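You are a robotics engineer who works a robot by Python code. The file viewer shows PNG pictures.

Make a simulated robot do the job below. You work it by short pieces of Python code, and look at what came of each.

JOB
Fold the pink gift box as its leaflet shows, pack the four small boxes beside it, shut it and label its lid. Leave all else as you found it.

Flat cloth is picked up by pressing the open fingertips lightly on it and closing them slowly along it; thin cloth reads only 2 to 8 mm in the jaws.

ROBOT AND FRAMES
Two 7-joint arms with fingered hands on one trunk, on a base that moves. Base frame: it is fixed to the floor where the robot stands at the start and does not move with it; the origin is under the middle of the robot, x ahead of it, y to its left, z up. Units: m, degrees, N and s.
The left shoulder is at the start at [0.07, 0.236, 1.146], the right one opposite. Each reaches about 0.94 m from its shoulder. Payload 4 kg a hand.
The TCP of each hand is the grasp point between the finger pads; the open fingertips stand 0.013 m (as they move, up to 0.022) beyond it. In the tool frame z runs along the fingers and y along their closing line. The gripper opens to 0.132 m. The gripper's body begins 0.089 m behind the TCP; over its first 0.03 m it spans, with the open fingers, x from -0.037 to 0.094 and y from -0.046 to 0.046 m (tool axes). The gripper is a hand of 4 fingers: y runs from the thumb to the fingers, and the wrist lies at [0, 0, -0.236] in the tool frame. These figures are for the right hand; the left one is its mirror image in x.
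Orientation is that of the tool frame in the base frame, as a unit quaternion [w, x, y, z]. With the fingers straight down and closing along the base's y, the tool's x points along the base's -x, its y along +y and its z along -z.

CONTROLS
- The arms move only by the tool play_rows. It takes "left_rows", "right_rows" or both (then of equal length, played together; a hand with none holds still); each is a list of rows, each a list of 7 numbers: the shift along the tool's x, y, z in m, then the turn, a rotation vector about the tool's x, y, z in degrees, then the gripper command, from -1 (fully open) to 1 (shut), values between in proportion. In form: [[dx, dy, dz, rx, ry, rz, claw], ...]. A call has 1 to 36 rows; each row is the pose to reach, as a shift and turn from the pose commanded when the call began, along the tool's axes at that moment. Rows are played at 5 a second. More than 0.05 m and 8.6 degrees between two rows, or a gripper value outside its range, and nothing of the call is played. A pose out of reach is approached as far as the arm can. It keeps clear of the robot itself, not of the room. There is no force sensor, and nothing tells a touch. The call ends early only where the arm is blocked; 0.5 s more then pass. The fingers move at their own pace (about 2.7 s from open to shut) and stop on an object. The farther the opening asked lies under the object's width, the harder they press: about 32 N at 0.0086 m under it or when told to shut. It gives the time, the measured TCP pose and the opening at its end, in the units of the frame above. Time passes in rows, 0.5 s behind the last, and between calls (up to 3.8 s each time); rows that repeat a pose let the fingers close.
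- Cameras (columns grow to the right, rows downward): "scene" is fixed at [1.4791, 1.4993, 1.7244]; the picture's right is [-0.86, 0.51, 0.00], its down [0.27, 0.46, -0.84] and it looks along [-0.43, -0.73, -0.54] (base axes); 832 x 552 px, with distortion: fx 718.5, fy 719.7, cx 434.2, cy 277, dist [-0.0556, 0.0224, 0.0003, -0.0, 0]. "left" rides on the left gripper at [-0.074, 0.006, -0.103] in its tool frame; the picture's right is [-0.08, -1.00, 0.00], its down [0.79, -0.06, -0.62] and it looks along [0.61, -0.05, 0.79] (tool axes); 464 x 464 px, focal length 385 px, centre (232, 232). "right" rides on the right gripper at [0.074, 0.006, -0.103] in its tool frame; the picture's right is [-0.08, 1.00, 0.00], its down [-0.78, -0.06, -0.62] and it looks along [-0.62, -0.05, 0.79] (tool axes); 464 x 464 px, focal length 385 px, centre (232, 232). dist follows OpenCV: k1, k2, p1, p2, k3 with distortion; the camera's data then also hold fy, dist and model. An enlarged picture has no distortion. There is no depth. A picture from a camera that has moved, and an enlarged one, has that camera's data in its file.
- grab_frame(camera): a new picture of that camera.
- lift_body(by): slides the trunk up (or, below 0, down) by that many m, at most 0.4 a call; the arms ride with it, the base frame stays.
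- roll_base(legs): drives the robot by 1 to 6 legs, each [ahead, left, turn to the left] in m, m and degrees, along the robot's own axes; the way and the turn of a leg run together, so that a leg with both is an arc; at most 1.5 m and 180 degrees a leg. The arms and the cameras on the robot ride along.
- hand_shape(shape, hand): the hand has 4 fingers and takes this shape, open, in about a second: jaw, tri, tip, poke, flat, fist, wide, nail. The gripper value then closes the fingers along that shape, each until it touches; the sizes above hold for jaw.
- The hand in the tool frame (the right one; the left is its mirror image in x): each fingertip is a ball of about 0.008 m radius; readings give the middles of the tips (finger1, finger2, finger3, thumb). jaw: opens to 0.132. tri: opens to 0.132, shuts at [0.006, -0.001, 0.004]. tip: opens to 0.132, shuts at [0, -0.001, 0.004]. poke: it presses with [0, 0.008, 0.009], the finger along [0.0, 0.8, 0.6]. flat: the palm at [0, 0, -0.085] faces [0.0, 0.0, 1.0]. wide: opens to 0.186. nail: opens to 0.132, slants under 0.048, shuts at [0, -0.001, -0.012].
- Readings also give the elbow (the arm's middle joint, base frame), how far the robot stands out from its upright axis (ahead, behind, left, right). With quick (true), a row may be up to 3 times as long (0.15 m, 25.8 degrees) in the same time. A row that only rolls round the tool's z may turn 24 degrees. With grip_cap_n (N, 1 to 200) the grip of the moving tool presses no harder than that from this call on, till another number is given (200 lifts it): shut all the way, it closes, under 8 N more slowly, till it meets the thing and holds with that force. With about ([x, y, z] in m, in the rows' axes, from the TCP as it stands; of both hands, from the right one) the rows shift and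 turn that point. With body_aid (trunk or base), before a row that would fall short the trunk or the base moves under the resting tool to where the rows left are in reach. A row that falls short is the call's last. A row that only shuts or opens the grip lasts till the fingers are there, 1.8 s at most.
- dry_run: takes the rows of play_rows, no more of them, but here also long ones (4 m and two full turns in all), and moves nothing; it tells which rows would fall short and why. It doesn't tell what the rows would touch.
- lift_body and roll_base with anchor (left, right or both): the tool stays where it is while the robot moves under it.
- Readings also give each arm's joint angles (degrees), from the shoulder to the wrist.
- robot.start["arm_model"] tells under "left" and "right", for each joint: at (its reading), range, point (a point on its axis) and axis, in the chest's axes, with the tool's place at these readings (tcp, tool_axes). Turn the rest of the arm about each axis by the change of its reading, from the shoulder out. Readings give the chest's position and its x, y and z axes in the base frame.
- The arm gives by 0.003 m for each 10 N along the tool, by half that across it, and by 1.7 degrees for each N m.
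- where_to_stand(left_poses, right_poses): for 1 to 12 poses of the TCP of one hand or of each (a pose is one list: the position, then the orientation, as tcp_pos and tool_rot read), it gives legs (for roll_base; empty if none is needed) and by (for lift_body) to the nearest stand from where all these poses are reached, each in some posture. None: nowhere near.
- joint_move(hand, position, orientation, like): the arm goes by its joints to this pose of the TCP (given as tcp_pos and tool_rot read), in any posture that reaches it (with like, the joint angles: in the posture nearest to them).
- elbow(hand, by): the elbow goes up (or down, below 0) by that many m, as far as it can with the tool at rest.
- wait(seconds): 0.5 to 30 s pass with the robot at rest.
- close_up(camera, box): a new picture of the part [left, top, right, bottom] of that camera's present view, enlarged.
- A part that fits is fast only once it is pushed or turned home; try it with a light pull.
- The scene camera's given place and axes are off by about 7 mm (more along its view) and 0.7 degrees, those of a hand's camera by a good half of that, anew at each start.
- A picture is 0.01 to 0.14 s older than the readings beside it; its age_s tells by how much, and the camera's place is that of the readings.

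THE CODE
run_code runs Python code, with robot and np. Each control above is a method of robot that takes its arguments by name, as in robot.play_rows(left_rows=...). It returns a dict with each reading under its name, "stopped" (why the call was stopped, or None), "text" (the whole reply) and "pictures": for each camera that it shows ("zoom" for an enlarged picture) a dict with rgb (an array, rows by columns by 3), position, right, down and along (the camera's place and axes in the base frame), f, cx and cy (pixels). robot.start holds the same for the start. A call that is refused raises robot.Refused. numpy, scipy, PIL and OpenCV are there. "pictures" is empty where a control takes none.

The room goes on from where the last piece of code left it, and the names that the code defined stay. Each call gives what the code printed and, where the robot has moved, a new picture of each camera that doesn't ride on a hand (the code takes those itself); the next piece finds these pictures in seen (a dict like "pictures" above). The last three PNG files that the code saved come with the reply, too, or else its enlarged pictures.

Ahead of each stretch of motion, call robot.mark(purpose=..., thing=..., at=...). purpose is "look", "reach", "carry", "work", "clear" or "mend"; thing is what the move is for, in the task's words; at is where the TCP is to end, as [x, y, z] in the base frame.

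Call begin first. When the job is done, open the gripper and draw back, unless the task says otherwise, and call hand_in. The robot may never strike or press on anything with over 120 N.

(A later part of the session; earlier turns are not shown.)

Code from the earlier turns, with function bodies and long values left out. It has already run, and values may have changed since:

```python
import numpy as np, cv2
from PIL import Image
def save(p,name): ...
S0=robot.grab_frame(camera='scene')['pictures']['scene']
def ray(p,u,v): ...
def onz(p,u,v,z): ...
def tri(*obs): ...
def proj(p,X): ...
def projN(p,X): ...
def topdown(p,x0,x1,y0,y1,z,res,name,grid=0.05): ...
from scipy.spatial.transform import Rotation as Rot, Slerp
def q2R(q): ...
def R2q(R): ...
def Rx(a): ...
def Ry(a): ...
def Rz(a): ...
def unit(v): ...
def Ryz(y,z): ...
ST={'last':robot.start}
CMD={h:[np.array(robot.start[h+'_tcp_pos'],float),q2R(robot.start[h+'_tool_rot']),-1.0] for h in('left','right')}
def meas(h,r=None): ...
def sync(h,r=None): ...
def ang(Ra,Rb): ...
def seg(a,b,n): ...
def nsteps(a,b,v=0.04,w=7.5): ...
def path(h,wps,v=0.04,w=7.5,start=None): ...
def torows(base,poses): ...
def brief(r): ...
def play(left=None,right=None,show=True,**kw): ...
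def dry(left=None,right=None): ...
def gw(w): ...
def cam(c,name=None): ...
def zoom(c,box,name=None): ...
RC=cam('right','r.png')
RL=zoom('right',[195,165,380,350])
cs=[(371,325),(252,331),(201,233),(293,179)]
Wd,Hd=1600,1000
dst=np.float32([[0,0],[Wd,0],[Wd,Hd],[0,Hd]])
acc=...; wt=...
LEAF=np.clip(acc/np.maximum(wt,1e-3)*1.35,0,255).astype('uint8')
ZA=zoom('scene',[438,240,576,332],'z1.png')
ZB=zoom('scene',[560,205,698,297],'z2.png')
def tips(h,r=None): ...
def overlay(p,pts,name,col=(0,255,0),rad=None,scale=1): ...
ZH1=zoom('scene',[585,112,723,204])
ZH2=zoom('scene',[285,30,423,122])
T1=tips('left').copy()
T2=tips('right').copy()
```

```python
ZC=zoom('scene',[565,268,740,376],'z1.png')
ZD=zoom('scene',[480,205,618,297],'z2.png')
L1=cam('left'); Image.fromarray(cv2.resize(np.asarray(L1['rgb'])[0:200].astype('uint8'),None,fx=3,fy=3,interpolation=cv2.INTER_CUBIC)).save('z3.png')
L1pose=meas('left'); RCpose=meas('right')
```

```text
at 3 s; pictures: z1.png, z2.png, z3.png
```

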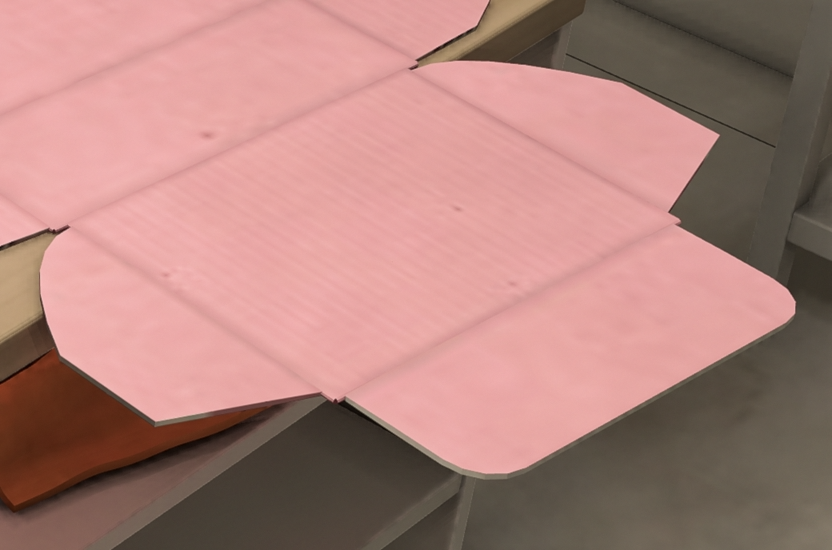

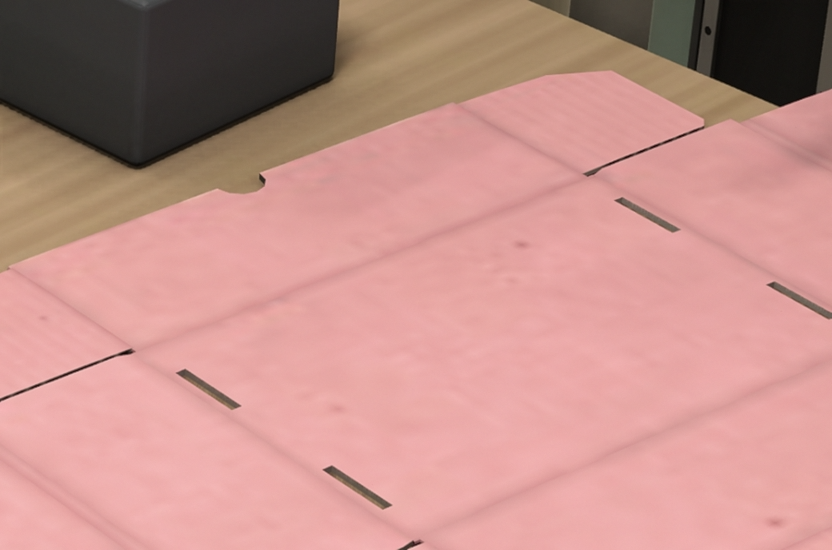

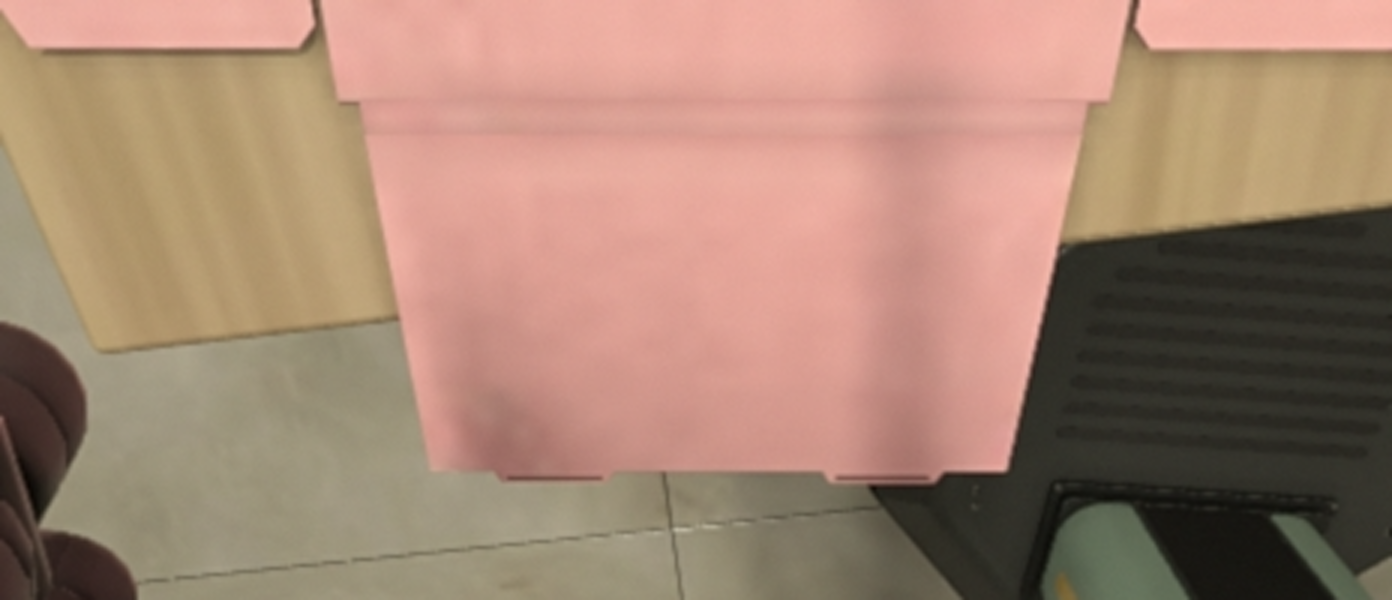

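```python
from scipy.optimize import least_squares
CAL={'scene':np.zeros(6),'left':np.zeros(6),'right':np.zeros(6)}
def corr(p,c):
    # c: shift (camera axes, m) and turn (camera axes, rad)
    A=np.column_stack([p['right'],p['down'],p['along']]); q=dict(p)
    q['position']=np.array(p['position'])+A@c[:3]; B=A@Rot.from_rotvec(c[3:]).as_matrix()
    q['right'],q['down'],q['along']=B[:,0],B[:,1],B[:,2]; return q
def up3(u,v,s=3): return ((u+.5)/s-.5,(v+.5)/s-.5)
# name: (|u|, v or |v|)
dims0=dict(inn=(0.278,0.070),out=(0.196,0.076),earlo=(0.19,0.083),earhi=(0.19,0.135),earch=(0.167,0.15),wtop=(0.115,0.152),sl1=(0.110,0.055),sl2=(0.110,0.025),
           wing1=(0.178,0.215),wing2=(0.178,0.27),lidc=(0.108,0.304))
BO=[('scene',ZB,'inn',-1,-1,403,72),('scene',ZB,'inn',-1,1,674,207),('scene',ZA,'inn',1,-1,41,290),('scene',ZA,'inn',1,1,289,480),
('scene',ZB,'out',-1,-1,250,121),('scene',ZB,'out',-1,1,548,277),('scene',ZA,'out',1,-1,213,208),('scene',ZA,'out',1,1,494,407),
('scene',ZB,'earlo',-1,1,540,289),('scene',ZB,'earlo',-1,-1,221,119),('scene',ZA,'earlo',1,-1,229,193),('scene',ZA,'earlo',1,1,530,408),
('scene',ZB,'earhi',-1,1,653,348),('scene',ZB,'earhi',-1,-1,130,72),('scene',ZA,'earhi',1,-1,138,131),('scene',ZA,'earhi',1,1,636,480),
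('scene',ZB,'earch',-1,1,636,383),('scene',ZB,'earch',-1,-1,66,77),('scene',ZA,'earch',1,-1,171,97),('scene',ZA,'earch',1,1,715,472),
('scene',ZD,'wtop',1,-1,9,266),('scene',ZD,'wtop',-1,-1,453,103),
('left',L1,'inn',-1,1,*up3(430,470)),('left',L1,'inn',-1,-1,*up3(1009,470)),('left',L1,'out',-1,1,*up3(339,101)),('left',L1,'out',-1,-1,*up3(1110,101)),
('left',L1,'earlo',-1,1,*up3(301,48)),('left',L1,'earhi',-1,1,*up3(31,48)),('left',L1,'earlo',-1,-1,*up3(1150,49))]
KO=[('scene',ZH1,T1[0],443,474),('scene',ZH1,T1[1],486,459),('scene',ZH1,T1[2],531,445),('scene',ZH1,T1[3],206,314),('scene',ZH2,T2[3],221,422),('scene',ZH2,T2[2],519,435)]
names=['inn','out','earlo','earhi','earch','wtop']
def res(x):
    c={'scene':x[:6],'left':x[6:12]}; px,py,pz,yaw=x[12:16]; d=dict(zip(names,x[16:].reshape(-1,2))); o=[]
    for cn,p,n,su,sv,u,v in BO:
        X=np.array([px,py,pz])+Rz(yaw)@np.array([su*d[n][0],sv*d[n][1],0]); o+=list((proj(corr(p,c[cn]),X)-[u,v])/(1.5 if cn=='scene' else .6))
    for cn,p,X,u,v in KO: o+=list((proj(corr(p,c[cn]),X)-[u,v])/4)
    o+=list(x[:3]/[.004,.004,.007])+list(x[3:6]/.007)+list(x[6:9]/.0025)+list(x[9:12]/.004)
    return np.array(o)
x0=np.r_[np.zeros(12),0.531,0.472,0.897,4.7,np.ravel([dims0[n] for n in names])]
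s=least_squares(res,x0,x_scale=0.01); x=s.x
print('scene',x[:6],'left',x[6:12],'pose',x[12:16]); print(dict(zip(names,x[16:].reshape(-1,2)))); print(np.round(s.fun,1))
print('sd',np.sqrt(np.diag(np.linalg.inv(s.jac.T@s.jac)))[12:16])
CAL['scene']=x[:6].copy();CAL['left']=x[6:12].copy();BP0=x[12:16].copy()
def C(p,n='scene'): return corr(p,CAL[n])
def toB(X,bp): return Rz(-bp[3])@(np.array(X)-bp[:3])
for n,p,u,v in [('slotA',ZD,177,373),('slotA',ZD,185,369),('slotA',ZD,241,405),('slotB',ZD,323,469),('slotB',ZD,392,505),('slotC',ZD,615,200),('slotC',ZD,680,229),('fl',ZD,133,351),('fl',ZD,585,174),('fl',ZD,421,542),('notch',ZD,217,189),('notch',ZD,259,174),
  ('wing',ZC,61,357),('wing',ZC,156,422),('wing',ZC,323,392),('wing',ZC,622,83),('wing',ZC,719,135),('wing',ZC,669,212),('lidc',ZC,680,221),('lidc',ZC,335,400),('flap',ZC,345,398),('flap',ZC,503,474),('flap',ZC,795,308),('flap',ZC,440,458),('lidroot',ZC,68,227),('lidroot',ZC,412,68),('wc',ZC,42,262),('wc',ZC,43,310),('spine',ZA,232,213),('spine',ZA,470,413),('tab',ZA,62,316),('tab',ZA,106,349)]:
    print(n,toB(onz(C(p),u,v,BP0[2]),BP0))
print('spine',toB(onz(C(L1,'left'),*up3(366,134),BP0[2]),BP0),toB(onz(C(L1,'left'),*up3(361,101),BP0[2]),BP0))
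```

```text
scene [ 0.0022  0.003   0.0008  0.0006 -0.003   0.006 ] left [-0.0026 -0.0002  0.0022 -0.0012 -0.0029  0.0012] pose [0.5365 0.4739 0.8937 4.174 ]
{'inn': array([0.2786, 0.0706]), 'out': array([0.1964, 0.0776]), 'earlo': array([0.1867, 0.0833]), 'earhi': array([0.1868, 0.1363]), 'earch': array([0.1623, 0.1485]), 'wtop': array([0.1151, 0.1538])}
[-1.1 -0.1  0.1  0.3 -0.2 -1.   1.2  0.3 -0.5 -0.8 -0.6 -0.6  0.7 -0.3  0.9  0.4  1.1  0.5  0.7  1.3 -2.1 -0.3 -1.  -1.4  0.1  0.3 -0.4 -0.1  0.3
  0.2 -0.8  0.8 -0.4 -0.3 -0.  -0.2  0.3  0.8  0.4  1.1  0.5 -0.2  0.3 -1.1  1.   0.5 -1.   0.6  0.2  0.3 -0.1  0.6 -0.1 -0.6  0.  -0.3 -0.1 -0.9
  0.2 -0.3  0.1 -0.   0.6  0.4 -0.1  0.1  0.3  0.3 -0.2  0.5  0.5  0.8  0.1  0.1 -0.4  0.9 -1.1 -0.1  0.9 -0.3 -0.7  0.3]
sd [0.0017 0.0019 0.0016 0.1216]
slotA [ 0.1135 -0.0563  0.    ]
slotA [ 0.1093 -0.0567  0.    ]
slotA [ 0.1088 -0.0257  0.    ]
slotB [0.1132 0.0238 0.    ]
slotB [0.1091 0.0553 0.    ]
slotC [-0.1101 -0.0563  0.    ]
slotC [-0.1141 -0.0252  0.    ]
fl [ 0.1167 -0.0777  0.    ]
fl [-0.1154 -0.0784  0.    ]
fl [0.1167 0.0785 0.    ]
notch [ 0.0112 -0.1539  0.    ]
notch [-0.0103 -0.1536  0.    ]
wing [0.1761 0.2203 0.    ]
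wing [0.1755 0.2722 0.    ]
wing [0.1075 0.2971 0.    ]
wing [-0.1764  0.2198  0.    ]
wing [-0.1761  0.2721  0.    ]
wing [-0.1084  0.2971  0.    ]
lidc [-0.1066  0.3041  0.    ]
lidc [0.1076 0.3033 0.    ]
flap [0.1033 0.3047 0.    ]
flap [0.0902 0.372  0.    ]
flap [-0.093   0.3708  0.    ]
flap [0.1022 0.3515 0.    ]
lidroot [0.109  0.1562 0.    ]
lidroot [-0.1089  0.1561  0.    ]
wc [0.136  0.1683 0.    ]
wc [0.1596 0.1931 0.    ]
spine [ 0.1934 -0.0712  0.    ]
spine [0.2054 0.075  0.    ]
tab [ 0.2827 -0.0523  0.    ]
tab [ 0.2823 -0.0269  0.    ]
spine [-0.2025  0.0733  0.    ] [-0.1963  0.0733  0.    ]
at 3 s; pictures: none, as the robot has not moved
```

```python
ZT=0.8908
TC=onz(C(L1,'left'),*up3(97,353),ZT); e1=onz(C(L1,'left'),*up3(1385,207),ZT); e2=onz(C(S0),188,550,ZT); e3=onz(C(ZB),780,313,ZT)
print('corner',TC,e3,'end dir',np.degrees(np.arctan2(*(e1-TC)[1::-1])),'long dir',np.degrees(np.arctan2(*(e2-e3)[1::-1])), onz(C(S0),56,355,ZT))
ZE=zoom('scene',[440,160,578,252],'z1.png')
AM=robot.start['arm_model']
def fk(h,q,full=False):
    m=AM[h]; T=np.eye(4); pts=[];axs=[]
    for i in range(7):
        a=unit(m['axis'][i]);p=np.array(m['point'][i]); pts.append(T[:3,:3]@p+T[:3,3]);axs.append(T[:3,:3]@a)
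        R=Rot.from_rotvec(a*np.radians(q[i]-m['at'][i])).as_matrix(); M=np.eye(4);M[:3,:3]=R;M[:3,3]=p-R@p; T=T@M
    P=T[:3,:3]@np.array(m['tcp'])+T[:3,3]; R=T[:3,:3]@np.array(m['tool_axes']).T
    return (P,R,np.array(pts),np.array(axs)) if full else (P,R)
def chest(r=None):
    r=r or ST['last']; return np.array(r['chest position']),np.array(r['chest axes']).T
def ik(h,p,R,q0,ch=None,it=60):
    cp,cR=ch or chest(); p=cR.T@(np.array(p)-cp);R=cR.T@R; q=np.array(q0,float); rg=np.array(AM[h]['range']); lo,hi=rg[:,0]+2,rg[:,1]-2; mid=(lo+hi)/2
    for k in range(it):
        P,Rr,pts,axs=fk(h,q,True); e=np.r_[p-P,0.25*Rot.from_matrix(R@Rr.T).as_rotvec()]
        if np.linalg.norm(e)<3e-4: break
        J=np.vstack([np.cross(axs,P-pts).T,0.25*axs.T]); w=np.ones(7)
        for _ in range(3):
            Jw=J*w; dq=w*(Jw.T@np.linalg.solve(Jw@Jw.T+2e-4*np.eye(6),e)); dq=np.degrees(dq); dq*=min(1,15/max(abs(dq).max(),1e-9))
            bad=((q+dq<lo)|(q+dq>hi))&(w>0)
            if not bad.any(): break
            w[bad]=0
        q=np.clip(q+dq,lo,hi)
    return q,np.linalg.norm(e),cp+(cR@pts.T).T
for h in('left','right'):
    P,R=fk(h,ST['last'][h+'_joint angles']); cp,cR=chest(); print(cp+cR@P,meas(h)[0],ang(cR@R,meas(h)[1]))
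```

```text
corner [0.2767 0.6001 0.8908] [0.2761 0.5992 0.8908] end dir -79.3721715727732 long dir 9.379277600582444 [1.5597 0.2362 0.8908]
[0.3141 0.4594 1.0529] [0.3182 0.4619 1.0503] 0.3310928608968294
[ 0.7557 -0.1536  1.1235] [ 0.7594 -0.1519  1.1207] 0.22197295188258243
at 3 s; pictures: z1.png
```

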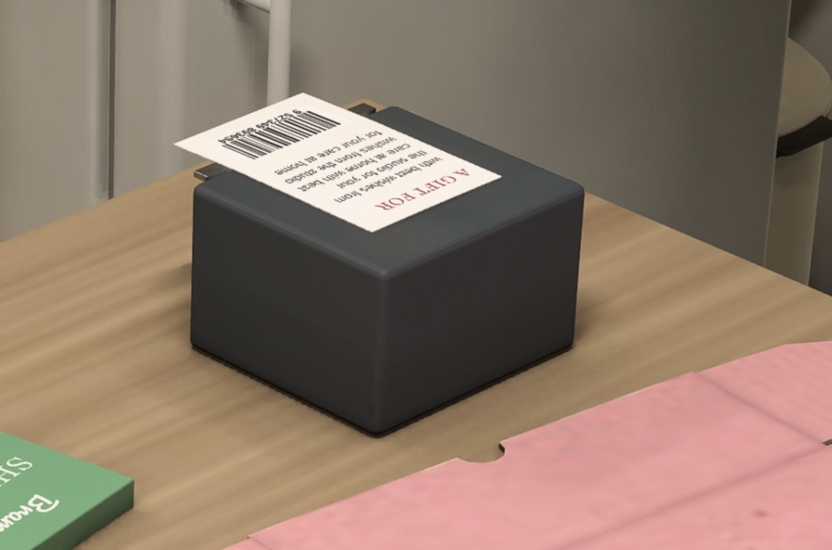

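```python
TY=10.0; TC=np.array([0.2764,0.5997,ZT])
def T2W(a,b,z=0): return TC+Rz(TY)@np.array([a,b,z])
def W2T(X): return Rz(-TY)@(np.array(X)-TC)
for u,v in [(191,344),(376,436),(574,345)]: print('disp foot',W2T(onz(C(ZE),u,v,ZT)))
f=onz(C(ZE),376,436,ZT); o,d=ray(C(ZE),385,275); t=((f-o)[:2]@d[:2])/(d[:2]@d[:2]); print('top z',(o+t*d)[2]-ZT); zt=(o+t*d)[2]
for u,v in [(174,145),(303,93),(502,177),(373,233),(395,106),(194,186),(584,186),(195,172)]: print('label/top',W2T(onz(C(ZE),u,v,zt+0.003)))
p,R=RCpose
def intool(pic,u,v,xx,pose):
    p,R=pose;o,d=ray(C(pic),u,v);o=R.T@(o-p);d=R.T@d;return o+d*(xx-o[0])/d[0]
for n,u,v,xx in [('mcp',470,212,-.023),('pip',508,305,-.033),('dip',519,380,-.033),('tip',519,435,-.023),('t0',368,232,0),('t1',279,304,-.011),('t2',235,371,-.011),('ttip',221,422,0),('palm',330,190,0),('palm',538,190,0),('ring',400,35,0),('ring',525,70,0)]: print(n,intool(ZH2,u,v,xx,RCpose))
print(W2T(BP0[:3]))
```

```text
disp foot [ 0.2383 -0.4674  0.    ]
disp foot [ 0.2371 -0.3606  0.    ]
disp foot [ 0.1196 -0.3615  0.    ]
top z 0.07185833108180562
label/top [ 0.2215 -0.4979  0.0749]
label/top [ 0.1453 -0.4996  0.0749]
label/top [ 0.1424 -0.387   0.0749]
label/top [ 0.2184 -0.3855  0.0749]
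label/top [ 0.1255 -0.4645  0.0749]
label/top [ 0.2421 -0.4639  0.0749]
label/top [ 0.1237 -0.3592  0.0749]
label/top [ 0.2328 -0.4733  0.0749]
mcp [-0.023   0.0323 -0.0917]
pip [-0.033   0.0618 -0.0491]
dip [-0.033   0.0731 -0.0172]
tip [-0.023   0.0736  0.0033]
t0 [ 0.     -0.0231 -0.0875]
t1 [-0.011  -0.0527 -0.0479]
t2 [-0.011  -0.0672 -0.0163]
ttip [ 0.     -0.0744  0.0035]
palm [ 0.     -0.0446 -0.1049]
palm [ 0.      0.0515 -0.1127]
ring [ 0.     -0.026  -0.1771]
ring [ 0.      0.035  -0.1657]
[ 0.2343 -0.1691  0.0029]
at 3 s; pictures: none, as the robot has not moved
```

```python
# ---- box model (box frame: u along length, v to the lid, z up from the floor's top face)
def hinge(p,ax,a):
    R=Rot.from_rotvec(unit(ax)*np.radians(a)).as_matrix();M=np.eye(4);M[:3,:3]=R;M[:3,3]=np.array(p)-R@np.array(p);return M
def ap(M,P): P=np.array(P,float); P=np.c_[P,np.zeros(len(P))] if P.shape[1]==2 else P; return P@M[:3,:3].T+M[:3,3]
FV,FU,EU=0.0775,0.1185,0.115
def panels(A):
    g=lambda k:A.get(k,0); o={}
    o['floor']=ap(np.eye(4),[(-FU,-FV),(FU,-FV),(FU,FV),(-FU,FV)])
    for n,s in(('F',-1),('B',1)):
        M=hinge((0,s*FV,0),(s,0,0),g(n)); o[n]=ap(M,[(-EU,s*FV),(EU,s*FV),(EU,s*.154),(-EU,s*.154)])
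        for e,t in(('m',-1),('p',1)):
            E=M@hinge((t*EU,0,0),(0,-t,0),g(n+e)); o[n+e]=ap(E,[(t*EU,s*.0795),(t*.182,s*.0795),(t*.1867,s*.0833),(t*.1868,s*.1363),(t*.1623,s*.1485),(t*EU,s*.152)])
        if n=='B':
            L=M@hinge((0,.155,0),(1,0,0),g('L')); o['L']=ap(L,[(-.1075,.155),(.1075,.155),(.1075,.304),(-.1075,.304)])
            T=L@hinge((0,.304,0),(1,0,0),g('T')); o['T']=ap(T,[(-.103,.304),(.103,.304),(.102,.358),(.09,.372),(-.09,.372),(-.102,.358)])
            for e,t in(('m',-1),('p',1)):
                W=L@hinge((t*.1075,0,0),(0,-t,0),g('W'+e)); o['W'+e]=ap(W,[(t*.1075,.156),(t*.136,.168),(t*.16,.193),(t*.176,.22),(t*.176,.272),(t*.1075,.297)])
    for e,t in(('m',-1),('p',1)):
        M=hinge((t*FU,0,0),(0,-t,0),g('O'+e)); o['O'+e]=ap(M,[(t*FU,-.0776),(t*.1964,-.0776),(t*.1964,.0776),(t*FU,.0776)])
        S=M@hinge((t*.1964,0,0),(0,-t,0),g('S'+e)); o['S'+e]=ap(S,[(t*.1964,-.0733),(t*.203,-.0733),(t*.203,.0733),(t*.1964,.0733)])
        I=S@hinge((t*.203,0,0),(0,-t,0),g('I'+e)); o['I'+e]=ap(I,[(t*.203,-.0733),(t*.2786,-.0706),(t*.2786,.0706),(t*.203,.0733)])
    return o
def B2W(X,bp=None):
    bp=BP if bp is None else bp; return np.array(X,float)@Rz(bp[3]).T+bp[:3]
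def RB(R,bp=None):
    bp=BP if bp is None else bp; return Rz(bp[3])@R
def drawbox(p,A,name,bp=None,cn='scene',scale=1,extra=None):
    p=C(p,cn); im=np.asarray(p['rgb']).astype('uint8').copy()
    if scale!=1: im=cv2.resize(im,None,fx=scale,fy=scale,interpolation=cv2.INTER_CUBIC)
    def px(X): return tuple(int(np.clip(c,-3e4,3e4)*16) for c in (proj(p,X)+.5)*scale-.5)
    for n,P in panels(A).items():
        P=B2W(P,bp)
        for a,b in zip(P,np.roll(P,1,0)):
            if min((a-p['position'])@p['along'],(b-p['position'])@p['along'])>0.02: cv2.line(im,px(a),px(b),(0,90,255),1,cv2.LINE_AA,4)
    for X in (extra if extra is not None else []): cv2.circle(im,px(X),48,(0,255,0),1,cv2.LINE_AA,4)
    Image.fromarray(im).save(name)
# ---- hand model: spheres in the tool frame
def finger(m,l1,l2,tip,s):
    m=np.array(m);d=np.array([tip[0],tip[1]-.0205]);D=min(np.linalg.norm(d-m),l1+l2-1e-5);e=unit(d-m);a=(l1*l1-l2*l2+D*D)/(2*D);k=m+a*e+s*np.sqrt(max(l1*l1-a*a,0))*np.array([e[1],-e[0]])
    return [(m+(k-m)*t,.0105) for t in np.linspace(0,1,6)]+[(k+(d-k)*t,.0098) for t in (.33,.66,1)]+[((d+np.array(tip))/2,.008),(np.array(tip),.008)]
def tipz(w): return 0.005+0.008*np.sin(np.pi*np.clip(w/0.132,0,1))
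def hand(h,w):
    S=[];sx=1 if h=='right' else -1
    for i,x in enumerate((.023,0,-.023)):
        f=finger((.032,-.092),.052,.034,(w/2+.008,tipz(w)),1); S+=[(sx*x,*p,r,'f%d%s'%(i+1,'tip' if j>=len(f)-2 else '')) for j,(p,r) in enumerate(f)]
    f=finger((-.023,-.088),.05,.035,(-w/2-.0095,tipz(w)-.001),-1); S+=[(0,*p,r,'th'+('tip' if j>=len(f)-2 else '')) for j,(p,r) in enumerate(f)]
    for x in(-.02,0,.02):
        for y in(-.026,0,.026):
            for z in(-.105,-.125): S.append((x,y,z,.02,'palm'))
    S+=[(0,0,z,.036,'wrist') for z in(-.15,-.175,-.2)]+[(0,0,-.236,.048,'wrist')]
    S+=[(sx*.078,.006,-.11,.02,'cam'),(sx*.05,.006,-.118,.012,'cam')]
    return np.array([s[:3] for s in S]),np.array([s[3] for s in S]),np.array([s[4] for s in S])
def polydist(X,P):
    n=unit(np.cross(P[1]-P[0],P[2]-P[1])); h=(X-P[0])@n; Y=X-np.outer(h,n); ins=np.ones(len(X),bool); de=np.full(len(X),9.)
    for a,b in zip(P,np.roll(P,-1,0)):
        ins&=np.cross(b-a,Y-a)@n>=0; t=np.clip((X-a)@(b-a)/((b-a)@(b-a)),0,1); de=np.minimum(de,np.linalg.norm(X-a-np.outer(t,b-a),axis=1))
    return np.where(ins,abs(h),de)
def boxdist(X,lo,hi): return np.linalg.norm(np.maximum(np.maximum(np.array(lo)-X,X-np.array(hi)),0),axis=1)
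def spheres(h,pose):
    c,r,n=hand(h,(1-pose[2])*.066); return pose[0]+c@pose[1].T,r,n
def clear(h,pose,A,bp=None,other=None,lim=0.006):
    X,r,n=spheres(h,pose); out=[]
    def rep(k,d):
        for part in dict.fromkeys(n[d<lim]): out.append('%s/%s %.0f'%(part,k,1000*d[n==part].min()))
    for k,P in panels(A).items(): rep(k,polydist(X,B2W(P,bp))-r)
    XT=(X-TC)@Rz(TY); rep('table',boxdist(XT,(0,-.59,-.9),(1.2,0,0))-r); rep('disp',boxdist(XT,(.119,-.5,0),(.24,-.359,.077))-r)
    if other is not None:
        Y,s,_=spheres('left' if h=='right' else 'right',other); rep('other',(np.linalg.norm(X[:,None]-Y[None],axis=2)-s[None]).min(1)-r)
    return out
def at_tip(P,R,w,digit):
    t=np.array([0,w/2+.008,tipz(w)]) if digit=='f' else np.array([0,-w/2-.0095,tipz(w)-.001])
    return (np.array(P)-R@t,R,gw(w))
def ikpath(h,poses,q0,ch=None,every=4):
    q=np.array(q0,float)
    for i,ps in enumerate(poses):
        q,e,pts=ik(h,ps[0],ps[1],q,ch)
        if i%every==0 or i==len(poses)-1 or e>0.002: print(h,i,np.round(q),'err %.3f'%e,'elbow',np.round(pts[3],2))
    return q
BP=BP0.copy(); BP1=np.r_[T2W(0.112,-0.122)[:2],BP0[2:]]; print(BP1)
stand=(-0.13,0.44,4.0); chS=(np.array([stand[0],stand[1],1.146]),Rz(stand[2]))
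def moved(h): return (Rz(stand[2])@CMD[h][0]+[stand[0],stand[1],0],Rz(stand[2])@CMD[h][1],-1)
t=np.radians(40); Rhold=RB(Ryz((0,-1,0),(0,np.sin(t),-np.cos(t))))
hold0=at_tip(B2W((-0.05,-0.015,0.008)),Rhold,0.0,'f'); hold1=at_tip(B2W((-0.05,-0.015,0.008),BP1),Rhold,0.0,'f')
print(clear('right',hold0,{}),clear('right',hold1,{'B':125},BP1))
ikpath('right',path('right',[hold0,hold1],start=moved('right')),ST['last']['right_joint angles'],chS)
def dirv(az,el): az,el=np.radians([az,el]); return np.array([np.cos(el)*np.cos(az),np.cos(el)*np.sin(az),np.sin(el)])
def backpose(th,bp,az,el,w,r=0.058,u=-0.08,off=0.011):
    t=np.radians(th); P=(u,FV+r*np.cos(t)+off*np.sin(t),r*np.sin(t)-off*np.cos(t)); z=dirv(az,el); y=-dirv(az,el+90)
    return at_tip(B2W(P,bp),RB(Ryz(y,z),bp),w,'t')
KB=[(-15,-35,-8,.132),(0,-35,-8,.132),(20,-45,-8,.12),(45,-58,-12,.07),(70,-70,-20,.02),(90,-75,-28,.0),(110,-75,-40,0),(125,-75,-50,0)]
for th,az,el,w in KB: print(th,clear('left',backpose(th,BP1,az,el,w),{'B':max(th,0)},BP1,hold1))
ikpath('left',path('left',[backpose(th,BP1,az,el,w) for th,az,el,w in KB],start=moved('left')),ST['last']['left_joint angles'],chS)
```

```text
[0.4079 0.499  0.8937 4.174 ]
['f1tip/floor 0', 'f2tip/floor 0', 'f3tip/floor 0', 'f1tip/table 3', 'f2tip/table 3', 'f3tip/table 3'] ['f1tip/floor 0', 'f2tip/floor 0', 'f3tip/floor 0', 'f1tip/table 3', 'f2tip/table 3', 'f3tip/table 3']
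right 0 [ 125.   30. -119.   71.  -46.   30.    8.] err 0.000 elbow [0.23 0.08 1.31]
right 4 [ 123.   36. -122.   82.  -33.   28.  -14.] err 0.000 elbow [0.22 0.04 1.29]
right 8 [ 120.   36. -127.   87.  -22.   31.  -39.] err 0.000 elbow [0.23 0.04 1.28]
right 12 [ 119.   33. -132.   87.  -14.   35.  -64.] err 0.000 elbow [0.24 0.06 1.27]
right 16 [ 118.   26. -139.   87.   -8.   39.  -87.] err 0.000 elbow [0.26 0.1  1.28]
right 20 [ 124.   28. -140.  108.   -8.   25.  -90.] err 0.000 elbow [0.24 0.08 1.3 ]
right 21 [ 125.   28. -140.  114.   -8.   21.  -88.] err 0.000 elbow [0.23 0.08 1.31]
-15 ['f3tip/table 4']
0 ['th/B -2', 'thtip/B 2', 'th/L 2', 'th/Wm 5']
20 ['th/B 3', 'thtip/B 3', 'th/L 4']
45 ['thtip/B 3']
70 ['thtip/B 3']
90 ['f3tip/B 4', 'thtip/B 3']
110 ['f3tip/B 2', 'thtip/B 3']
125 ['f3tip/B 1', 'thtip/B 3', 'f3tip/Bm 5']
left 0 [  21.  130.  -12.  127.  -69.   41. -143.] err 0.000 elbow [-0.15  0.94  1.36]
left 4 [  46.  116.  -45.  137.  -47.   25. -120.] err 0.000 elbow [-0.18  0.99  1.25]
left 8 [  47.  105.  -84.  141.   -3.    2. -124.] err 0.000 elbow [-0.15  1.02  1.19]
left 12 [  33.   70. -103.  124.   49.   -2. -138.] err 0.000 elbow [-0.03  1.    1.02]
left 16 [  47.   84.  -98.  129.   23.   10. -127.] err 0.000 elbow [-0.06  1.02  1.1 ]
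left 20 [  68.   82.  -82.  129.  -21.   19. -112.] err 0.000 elbow [-0.03  1.02  1.12]
left 24 [ 83.  66. -77. 130. -52.   9. -96.] err 0.000 elbow [0.07 0.99 1.13]
left 25 [ 86.  61. -77. 129. -58.   8. -92.] err 0.000 elbow [0.1  0.98 1.14]
at 3 s; pictures: none, as the robot has not moved
```

```python
def after_base(r,before):
    # carry the commanded poses along with the chest
    ST['last']=r; (p0,R0),(p1,R1)=before,chest(r)
    for h in CMD: sync(h,r)
    print(r['robot x, y, heading'],r['stopped']); print(brief(r))
robot.mark(purpose='reach',thing='pink gift box',at=hold0[0].tolist())
b=chest(); r=robot.roll_base(legs=[[-0.145,0.435,4.0]]); after_base(r,b)
```

```text
[-0.1681, 0.4262, 4.3] None
t=6.1 stopped=None
 left p=[0.1195 0.9118 1.0497] err=[0. 0. 0.] 0.0deg w=0.1317 j=[19.7, 136.2, -10.4, 126.1, -72.0, 42.5, -149.5] el=[-0.1794, 0.9102, 1.3862]
 right p=[0.6013 0.3304 1.1218] err=[0. 0. 0.] 0.0deg w=0.1318 j=[126.3, 28.8, -118.5, 68.2, -49.5, 31.7, 12.7] el=[0.1928, 0.0765, 1.3208]
at 6 s; pictures: scene
```

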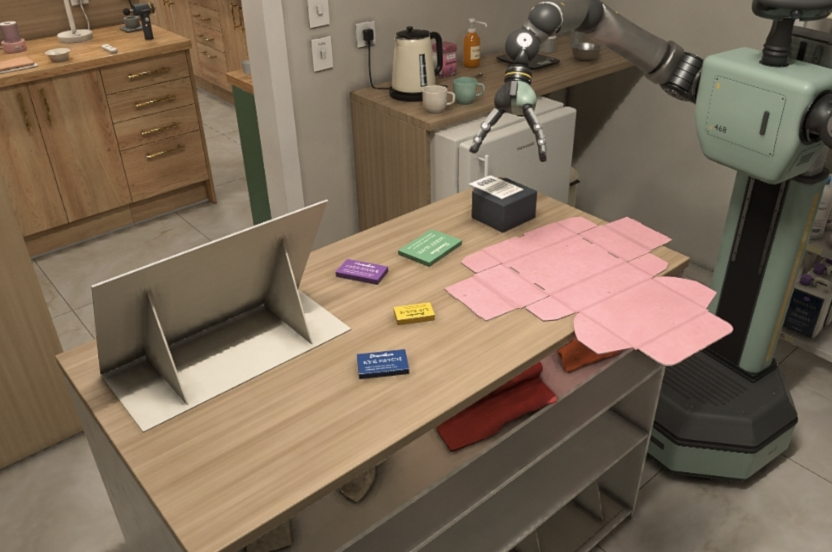

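```python
up=np.array([0,0,1.])
def off(ps,d,g=None): return (ps[0]+np.array(d,float),ps[1],ps[2] if g is None else g)
pre=off(hold0,0.03*up)
pr=path('right',[pre],w=8.2)
Lpre=off(backpose(0,BP1,-35,-3,.132),B2W((-0.02,0.035,-0.035),BP1)-BP1[:3])
mid=(np.array([0.19,0.76,0.86]),Slerp([0,1],Rot.from_matrix([CMD['left'][1],Lpre[1]]))(0.7).as_matrix(),-1)
pl_=path('left',[mid,Lpre],w=8.2)
for i,ps in enumerate(pl_):
    c=clear('left',ps,{},lim=0.015)
    if c: print('L',i,c)
for i,ps in enumerate(pr):
    c=clear('right',ps,{},lim=0.015)
    if c: print('R',i,c)
print(len(pl_),len(pr),clear('left',Lpre,{},BP1,lim=0.02))
d=dry(left=pl_,right=pr)
```

```text
14 16 []
every row is in reach
left fingertips at the last pose, as now bent (base frame): [[0.3, 0.684, 0.699], [0.288, 0.664, 0.699], [0.277, 0.645, 0.699], [0.294, 0.661, 0.849]]
right fingertips at the last pose, as now bent (base frame): [[0.515, 0.407, 0.889], [0.492, 0.405, 0.889], [0.469, 0.403, 0.889], [0.484, 0.518, 0.986]]
at 6 s; pictures: scene
```

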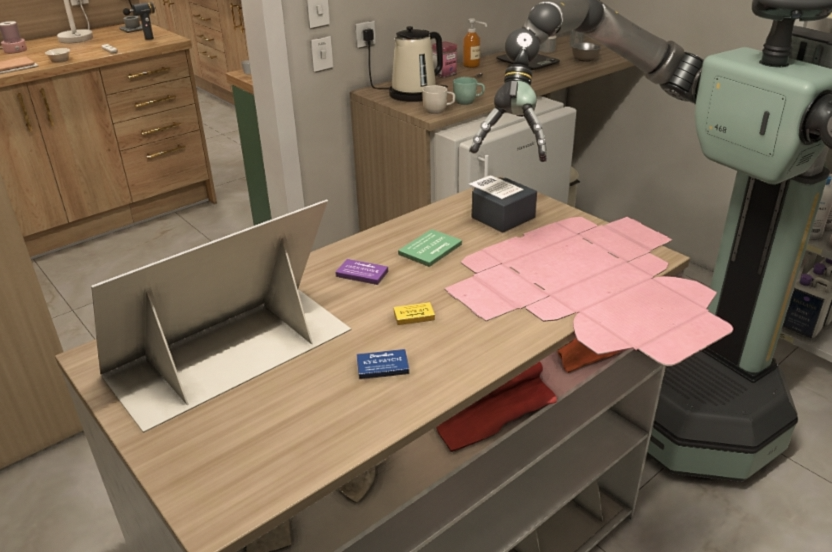

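```python
pr=[(p,R,min(1,-1+2*(i+1)/12)) for i,(p,R,g) in enumerate(pr)]
robot.mark(purpose='reach',thing='pink gift box',at=pre[0].tolist())
r=play(left=pl_,right=pr)
print(r['right_fingertips'],r['left_fingertips'])
R2=cam('right'); drawbox(R2,{},'r.png',cn='right',scale=2,extra=tips('right')); R2pose=meas('right'); T3=tips('right').copy()
L2=cam('left'); drawbox(L2,{},'l.png',cn='left',scale=2,extra=tips('left'))
c=proj(S0,pre[0]); ZH3=zoom('scene',[c[0]-75,c[1]-70,c[0]+63,c[1]+22]); drawbox(ZH3,{},'z1.png',extra=T3)
```

```text
t=10.5 stopped=None
 left p=[0.2869 0.6645 0.772 ] err=[-2.  -1.3 -0.5] 0.2deg w=0.1318 j=[45.0, 66.5, -121.0, 113.2, 61.4, 5.5, -129.2] el=[-0.0316, 0.9816, 1.0207]
 right p=[0.491  0.4594 0.9399] err=[ 3.5  1.2 -0.8] 0.3deg w=0.0000 j=[113.2, 23.6, -128.5, 77.3, -21.0, 44.3, -100.3] el=[0.2393, 0.1041, 1.2588]
[[0.0225, -0.0116, -0.0024], [0.0001, 0.0108, 0.0067], [-0.0228, -0.0118, -0.0029], [-0.0002, 0.0033, -0.0028]] [[-0.0231, 0.074, 0.0045], [-0.0005, 0.0732, 0.0049], [0.0226, 0.0743, 0.0052], [0.0002, -0.0766, 0.0032]]
at 14 s; pictures: scene, r.png, l.png, z1.png
```

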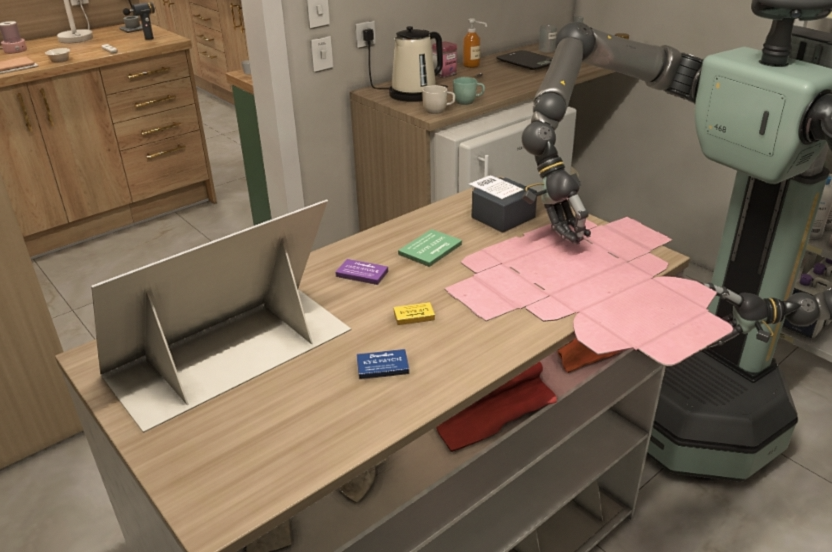

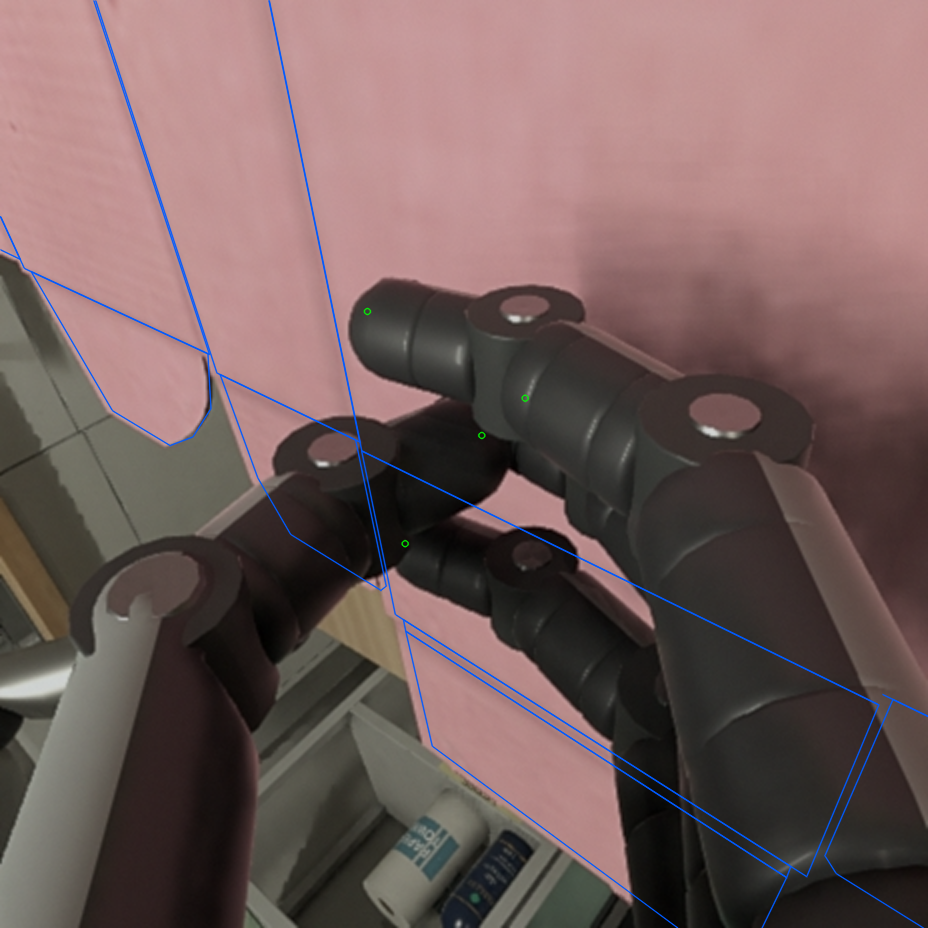

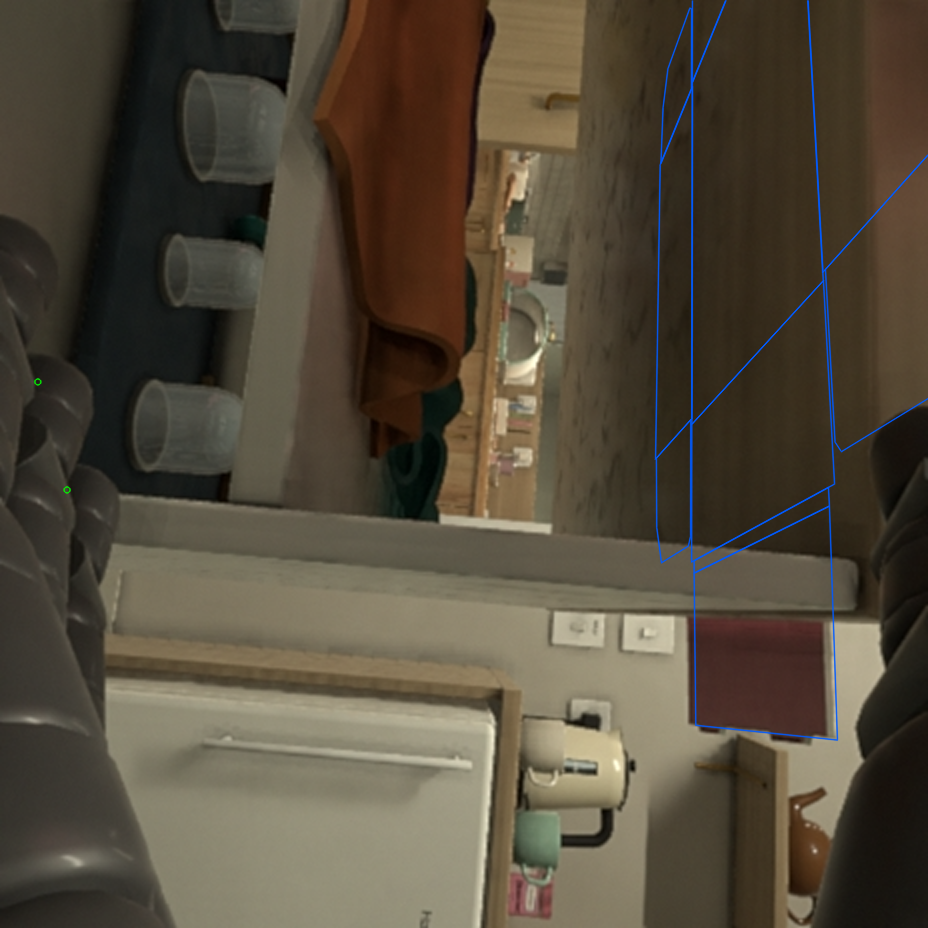

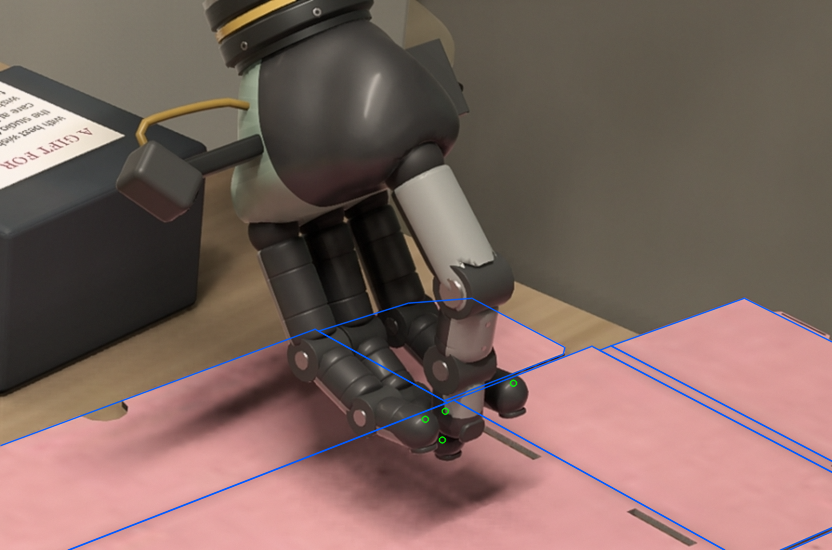

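```python
def intool2(pic,u,v,xx,pose,cn):
    p,R=pose;o,d=ray(C(pic,cn),u,v);o=R.T@(o-p);d=R.T@d;return o+d*(xx-o[0])/d[0]
for n,u,v,xx in [('f1dip',523,309,.033),('f1pip',724,412,.034),('f1tip',398,326,.023),('thdip',333,449,.0115),('thpip',150,585,.012),('f3dip',531,554,-.013)]: print(n,intool2(R2,*up3(u,v,2),xx,R2pose,'right'))
for n,u,v,xx in [('f1dip',360,418,.033),('f1pip',303,360,.034),('f1tip',418,430,.023),('nail',436,449,.023),('nail0',408,448,.023),('mcp',275,232,.023),('thdip',442,370,.0115),('thpip',452,294,.012),('th0',420,165,0),('f3tip',508,395,-.023)]: print(n,intool2(ZH3,u,v,xx,R2pose,'scene'))
c=proj(S0,T3[0]); z=zoom('scene',[c[0]-30,c[1]-25,c[0]+30,c[1]+15],'z1.png')
Image.fromarray(cv2.resize(np.asarray(ZH2['rgb'])[280:510,180:600].astype('uint8'),None,fx=2.5,fy=2.5,interpolation=cv2.INTER_CUBIC)).save('z2.png')
```

```text
f1dip [ 0.033   0.0095 -0.0259]
f1pip [ 0.034   0.0249 -0.0491]
f1tip [ 0.023  -0.0066 -0.0086]
thdip [ 0.0115 -0.0161 -0.0201]
thpip [ 0.012  -0.0331 -0.0439]
f3dip [-0.013   0.0099 -0.0172]
f1dip [ 0.033   0.0099 -0.0121]
f1pip [ 0.034   0.0266 -0.0407]
f1tip [ 0.023  -0.0061  0.0003]
nail [ 0.023  -0.0114  0.0093]
nail0 [0.023  0.0031 0.005 ]
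mcp [ 0.023   0.0267 -0.0898]
thdip [ 0.0115 -0.0178 -0.0169]
thpip [ 0.012  -0.0396 -0.0407]
th0 [ 0.     -0.0366 -0.0895]
f3tip [-0.023  -0.0063  0.0004]
at 16 s; pictures: z1.png, z2.png
```

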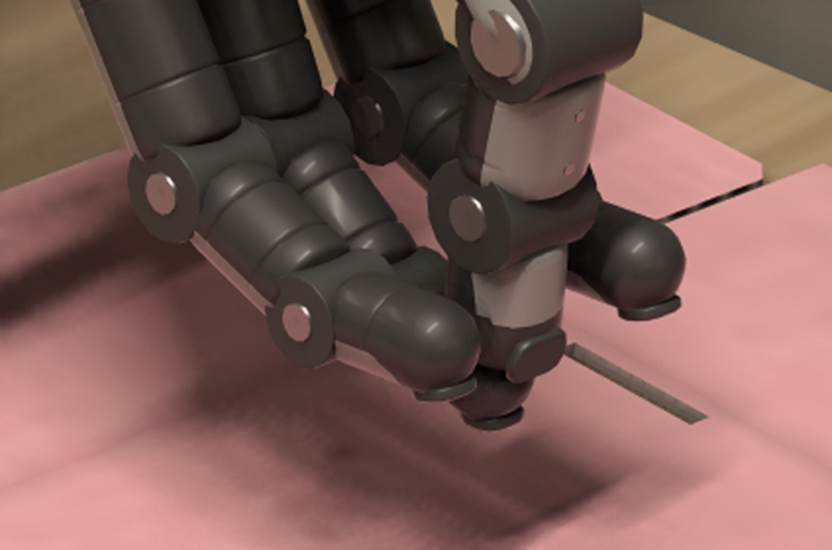

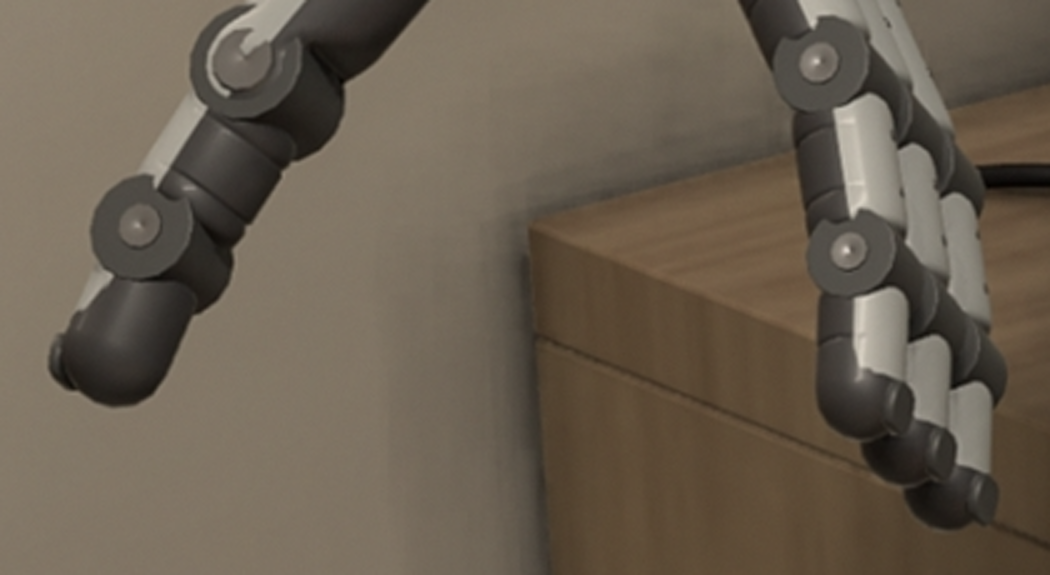

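```python
from scipy.optimize import brentq
from functools import lru_cache
def chain(kind,s):
    if kind=='f': b=np.array([.0315,-.0895]);L=(.051,.033,.021);A=np.array([36,20,2.])*(1-s)+np.array([-6,-35,-60.])*s;sg=1
    else: b=np.array([-.026,-.0885]);L=(.049,.032,.023);A=np.array([36,25,19.])*(1-s)+np.array([6,-32,-52.])*s;sg=-1
    P=[b]
    for l,a in zip(L,np.radians(A)): P.append(P[-1]+l*np.array([sg*np.sin(a),np.cos(a)]))
    return np.array(P),A[2]
@lru_cache(None)
def digit(kind,w):
    y=w/2+.008 if kind=='f' else -w/2-.0095
    return chain(kind,brentq(lambda s:chain(kind,s)[0][-1][0]-y,-0.6,1.3))
def hand(h,w):
    S=[];sx=1 if h=='right' else -1; w=round(float(w),3)
    for kind,x,n in(('f',.023,'f1'),('f',0,'f2'),('f',-.023,'f3'),('t',0,'th')):
        P,_=digit(kind,w)
        S+=[(sx*x,*(P[0]+(P[1]-P[0])*t),.0105,n) for t in np.linspace(0,1,6)]+[(sx*x,*(P[1]+(P[2]-P[1])*t),.0095,n) for t in(.33,.66,1)]+[(sx*x,*((P[2]+P[3])/2),.008,n+'tip'),(sx*x,*P[3],.008,n+'tip')]
    for x in(-.02,0,.02):
        for y in(-.026,0,.026):
            for z in(-.105,-.125): S.append((x,y,z,.02,'palm'))
    S+=[(0,0,z,.036,'wrist') for z in(-.15,-.175,-.2)]+[(0,0,-.236,.048,'wrist')]
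    S+=[(sx*.078,.006,-.11,.018,'cam'),(sx*.05,.006,-.118,.012,'cam')]
    return np.array([s[:3] for s in S]),np.array([s[3] for s in S]),np.array([s[4] for s in S])
def tipT(h,d,w):
    sx=1 if h=='right' else -1; P,_=digit('t' if d=='t' else 'f',round(float(w),3)); return np.array([sx*{'t':0,'f':0,'f1':.023,'f3':-.023}[d],*P[3]])
def at_tip(h,P,R,w,d): return (np.array(P)-R@tipT(h,d,w),R,gw(w))
for w in(.132,.11,.08,.06,.04,.02,0): print(w,digit('f',w)[0][3],round(digit('f',w)[1]),digit('t',w)[0][3],round(digit('t',w)[1]))
def twopoint(h,w,ydir,zdir,d):
    # orientation in which the thumb's tip and finger d's tip are level
    R=Ryz(ydir,zdir); f=lambda a:((R@Rx(a))@(tipT(h,d,w)-tipT(h,'t',w)))[2]
    return R@Rx(brentq(f,-40,40))
t=np.radians(35); Rh=RB(twopoint('right',.132,(-1,0,0),(0,np.sin(t),-np.cos(t)),'f1'))
hold0=at_tip('right',B2W((-0.085,-0.03,0.008)),Rh,.132,'f1'); hold1=at_tip('right',B2W((-0.085,-0.03,0.008),BP1),Rh,.132,'f1')
print(toB(hold0[0]+Rh@tipT('right','t',.132),BP),clear('right',hold0,{},lim=.015),clear('right',hold1,{'B':135},BP1,lim=.015))
pr=path('right',[off(hold0,0.012*up)],w=8.2)
for i,ps in enumerate(pr): print(i,clear('right',ps,{},lim=0.008))
ikpath('right',pr+path('right',[hold1],start=pr[-1]),ST['last']['right_joint angles'])
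```

```text
0.132 [0.074  0.0036] 2 [-0.0755  0.002 ] 19
0.11 [0.063  0.0074] -6 [-0.0645  0.0066] 9
0.08 [0.048  0.0103] -16 [-0.0495  0.0102] -4
0.06 [0.038 0.011] -23 [-0.0395  0.0112] -13
0.04 [0.028  0.0107] -31 [-0.0295  0.011 ] -21
0.02 [0.018  0.0093] -38 [-0.0195  0.0097] -30
0 [0.008  0.0068] -45 [-0.0095  0.0071] -39
[ 0.0636 -0.0019  0.008 ] ['f1tip/floor 0', 'f2tip/floor 13', 'thtip/floor 0', 'f1tip/table 3', 'thtip/table 3'] ['f1tip/floor 0', 'f2tip/floor 13', 'thtip/floor 0', 'f3/L -1', 'palm/L -13', 'wrist/L -13', 'palm/T 13', 'wrist/T -36', 'f1tip/table 3', 'thtip/table 3']
0 []
1 []
2 ['f1tip/floor 7']
3 ['f1tip/floor 2', 'f1tip/table 5']
4 ['f1/floor 7', 'f1tip/floor -2', 'f2tip/floor 6', 'f1tip/table 0']
5 ['f1/floor 6', 'f1tip/floor -5', 'f2tip/floor 5', 'f1tip/table -2', 'f2tip/table 8']
6 ['f1/floor 6', 'f1tip/floor -6', 'f2tip/floor 5', 'f1tip/table -3', 'f2tip/table 8']
7 ['f1tip/floor -6', 'f2tip/floor 6', 'f1tip/table -3']
8 ['f1tip/floor -4', 'f1tip/table -1']
9 ['f1tip/floor -0', 'f1tip/table 3']
10 ['f1tip/floor 5']
11 []
right 0 [ 112.   23. -127.   76.  -24.   45.  -94.] err 0.000 elbow [0.24 0.11 1.25]
right 4 [ 109.   19. -123.   67.  -34.   48.  -72.] err 0.000 elbow [0.25 0.13 1.24]
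right 8 [ 105.   13. -120.   55.  -45.   53.  -51.] err 0.000 elbow [0.26 0.17 1.22]
right 12 [ 102.   14. -111.   55.  -56.   49.  -36.] err 0.000 elbow [0.26 0.17 1.21]
right 15 [ 98.  26. -99.  86. -56.  30. -23.] err 0.000 elbow [0.25 0.09 1.19]
at 16 s; pictures: none, as the robot has not moved
```

```python
def lowest(h,ps):
    X,r,n=spheres(h,ps); return (X[:,2]-r).min()
def twopoint(h,w,line,side,tilt,d):
    # thumb tip and finger d's tip level, the line thumb->finger along `line`; the hand leans by tilt so that the wrist goes to `side`
    e=unit(tipT(h,d,w)-tipT(h,'t',w)); z=np.array([0,0,1.]); z=unit(z-e*(z@e)); A=np.column_stack([e,z,np.cross(e,z)])
    t=np.radians(tilt); e2=unit(line); z2=-unit(side)*np.sin(t)-up*np.cos(t); return np.column_stack([e2,z2,np.cross(e2,z2)])@A.T
Rh=RB(twopoint('right',.132,(-1,0,0),(0,-1,0),45,'f1'))
hold0=at_tip('right',B2W((-0.088,-0.022,0.008)),Rh,.132,'f1'); hold1=at_tip('right',B2W((-0.088,-0.022,0.008),BP1),Rh,.132,'f1')
print(toB(hold0[0]+Rh@tipT('right','t',.132),BP),clear('right',hold0,{},lim=.02),clear('right',hold1,{'B':130},BP1,lim=.015))
pr=path('right',[off(hold0,0.008*up)],w=8.3); n=len(pr)
pr=[(p,R,max(-1,1-2*(i+1)/(n-1))) for i,(p,R,g) in enumerate(pr)]
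pr=[off(ps,up*(BP[2]+0.03-0.022*((i+1)/n)**2-lowest('right',ps))) for i,ps in enumerate(pr)]
print([clear('right',ps,{},lim=0.0075) for ps in pr],n)
robot.mark(purpose='reach',thing='pink gift box',at=hold0[0].tolist())
r=play(right=pr); print(r['right_fingertips'],[toB(t,BP) for t in tips('right')])
R2=cam('right'); drawbox(R2,{},'r.png',cn='right',scale=2,extra=tips('right'))
c=proj(S0,hold0[0]); ZH4=zoom('scene',[c[0]-75,c[1]-60,c[0]+63,c[1]+32]); T4=tips('right').copy(); drawbox(ZH4,{},'z1.png',extra=T4)
```

```text
[ 0.0633 -0.022   0.008 ] ['f1/floor 13', 'f1tip/floor 0', 'f2tip/floor 16', 'th/floor 15', 'thtip/floor 0', 'f1/table 16', 'f1tip/table 3', 'f2tip/table 19', 'th/table 18', 'thtip/table 3'] ['f1/floor 13', 'f1tip/floor 0', 'th/floor 15', 'thtip/floor 0', 'f1tip/table 3', 'thtip/table 3']
[[], [], [], [], [], [], [], [], [], [], [], []] 12
t=19.0 stopped=None
 left p=[0.2869 0.6645 0.772 ] err=[-2.  -1.3 -0.5] 0.2deg w=0.1318 j=[45.0, 66.5, -121.0, 113.3, 61.4, 5.5, -129.2] el=[-0.0316, 0.9816, 1.0207]
 right p=[0.5266 0.4545 0.9212] err=[ 0.2 -2.7  1.4] 0.3deg w=0.0668 j=[96.9, 22.8, -104.4, 59.4, -47.4, 44.7, -27.3] el=[0.2594, 0.1157, 1.1786]
[[0.0227, 0.0427, 0.0046], [0.0007, 0.0417, 0.0062], [-0.0228, 0.0419, 0.0052], [0.0, -0.0415, 0.0043]] [array([-0.057 , -0.0267,  0.0132]), array([-0.0526, -0.0104,  0.0273]), array([-0.0492,  0.0053,  0.0445]), array([ 0.0297, -0.0199,  0.0198])]
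at 20 s; pictures: scene, r.png, z1.png
```

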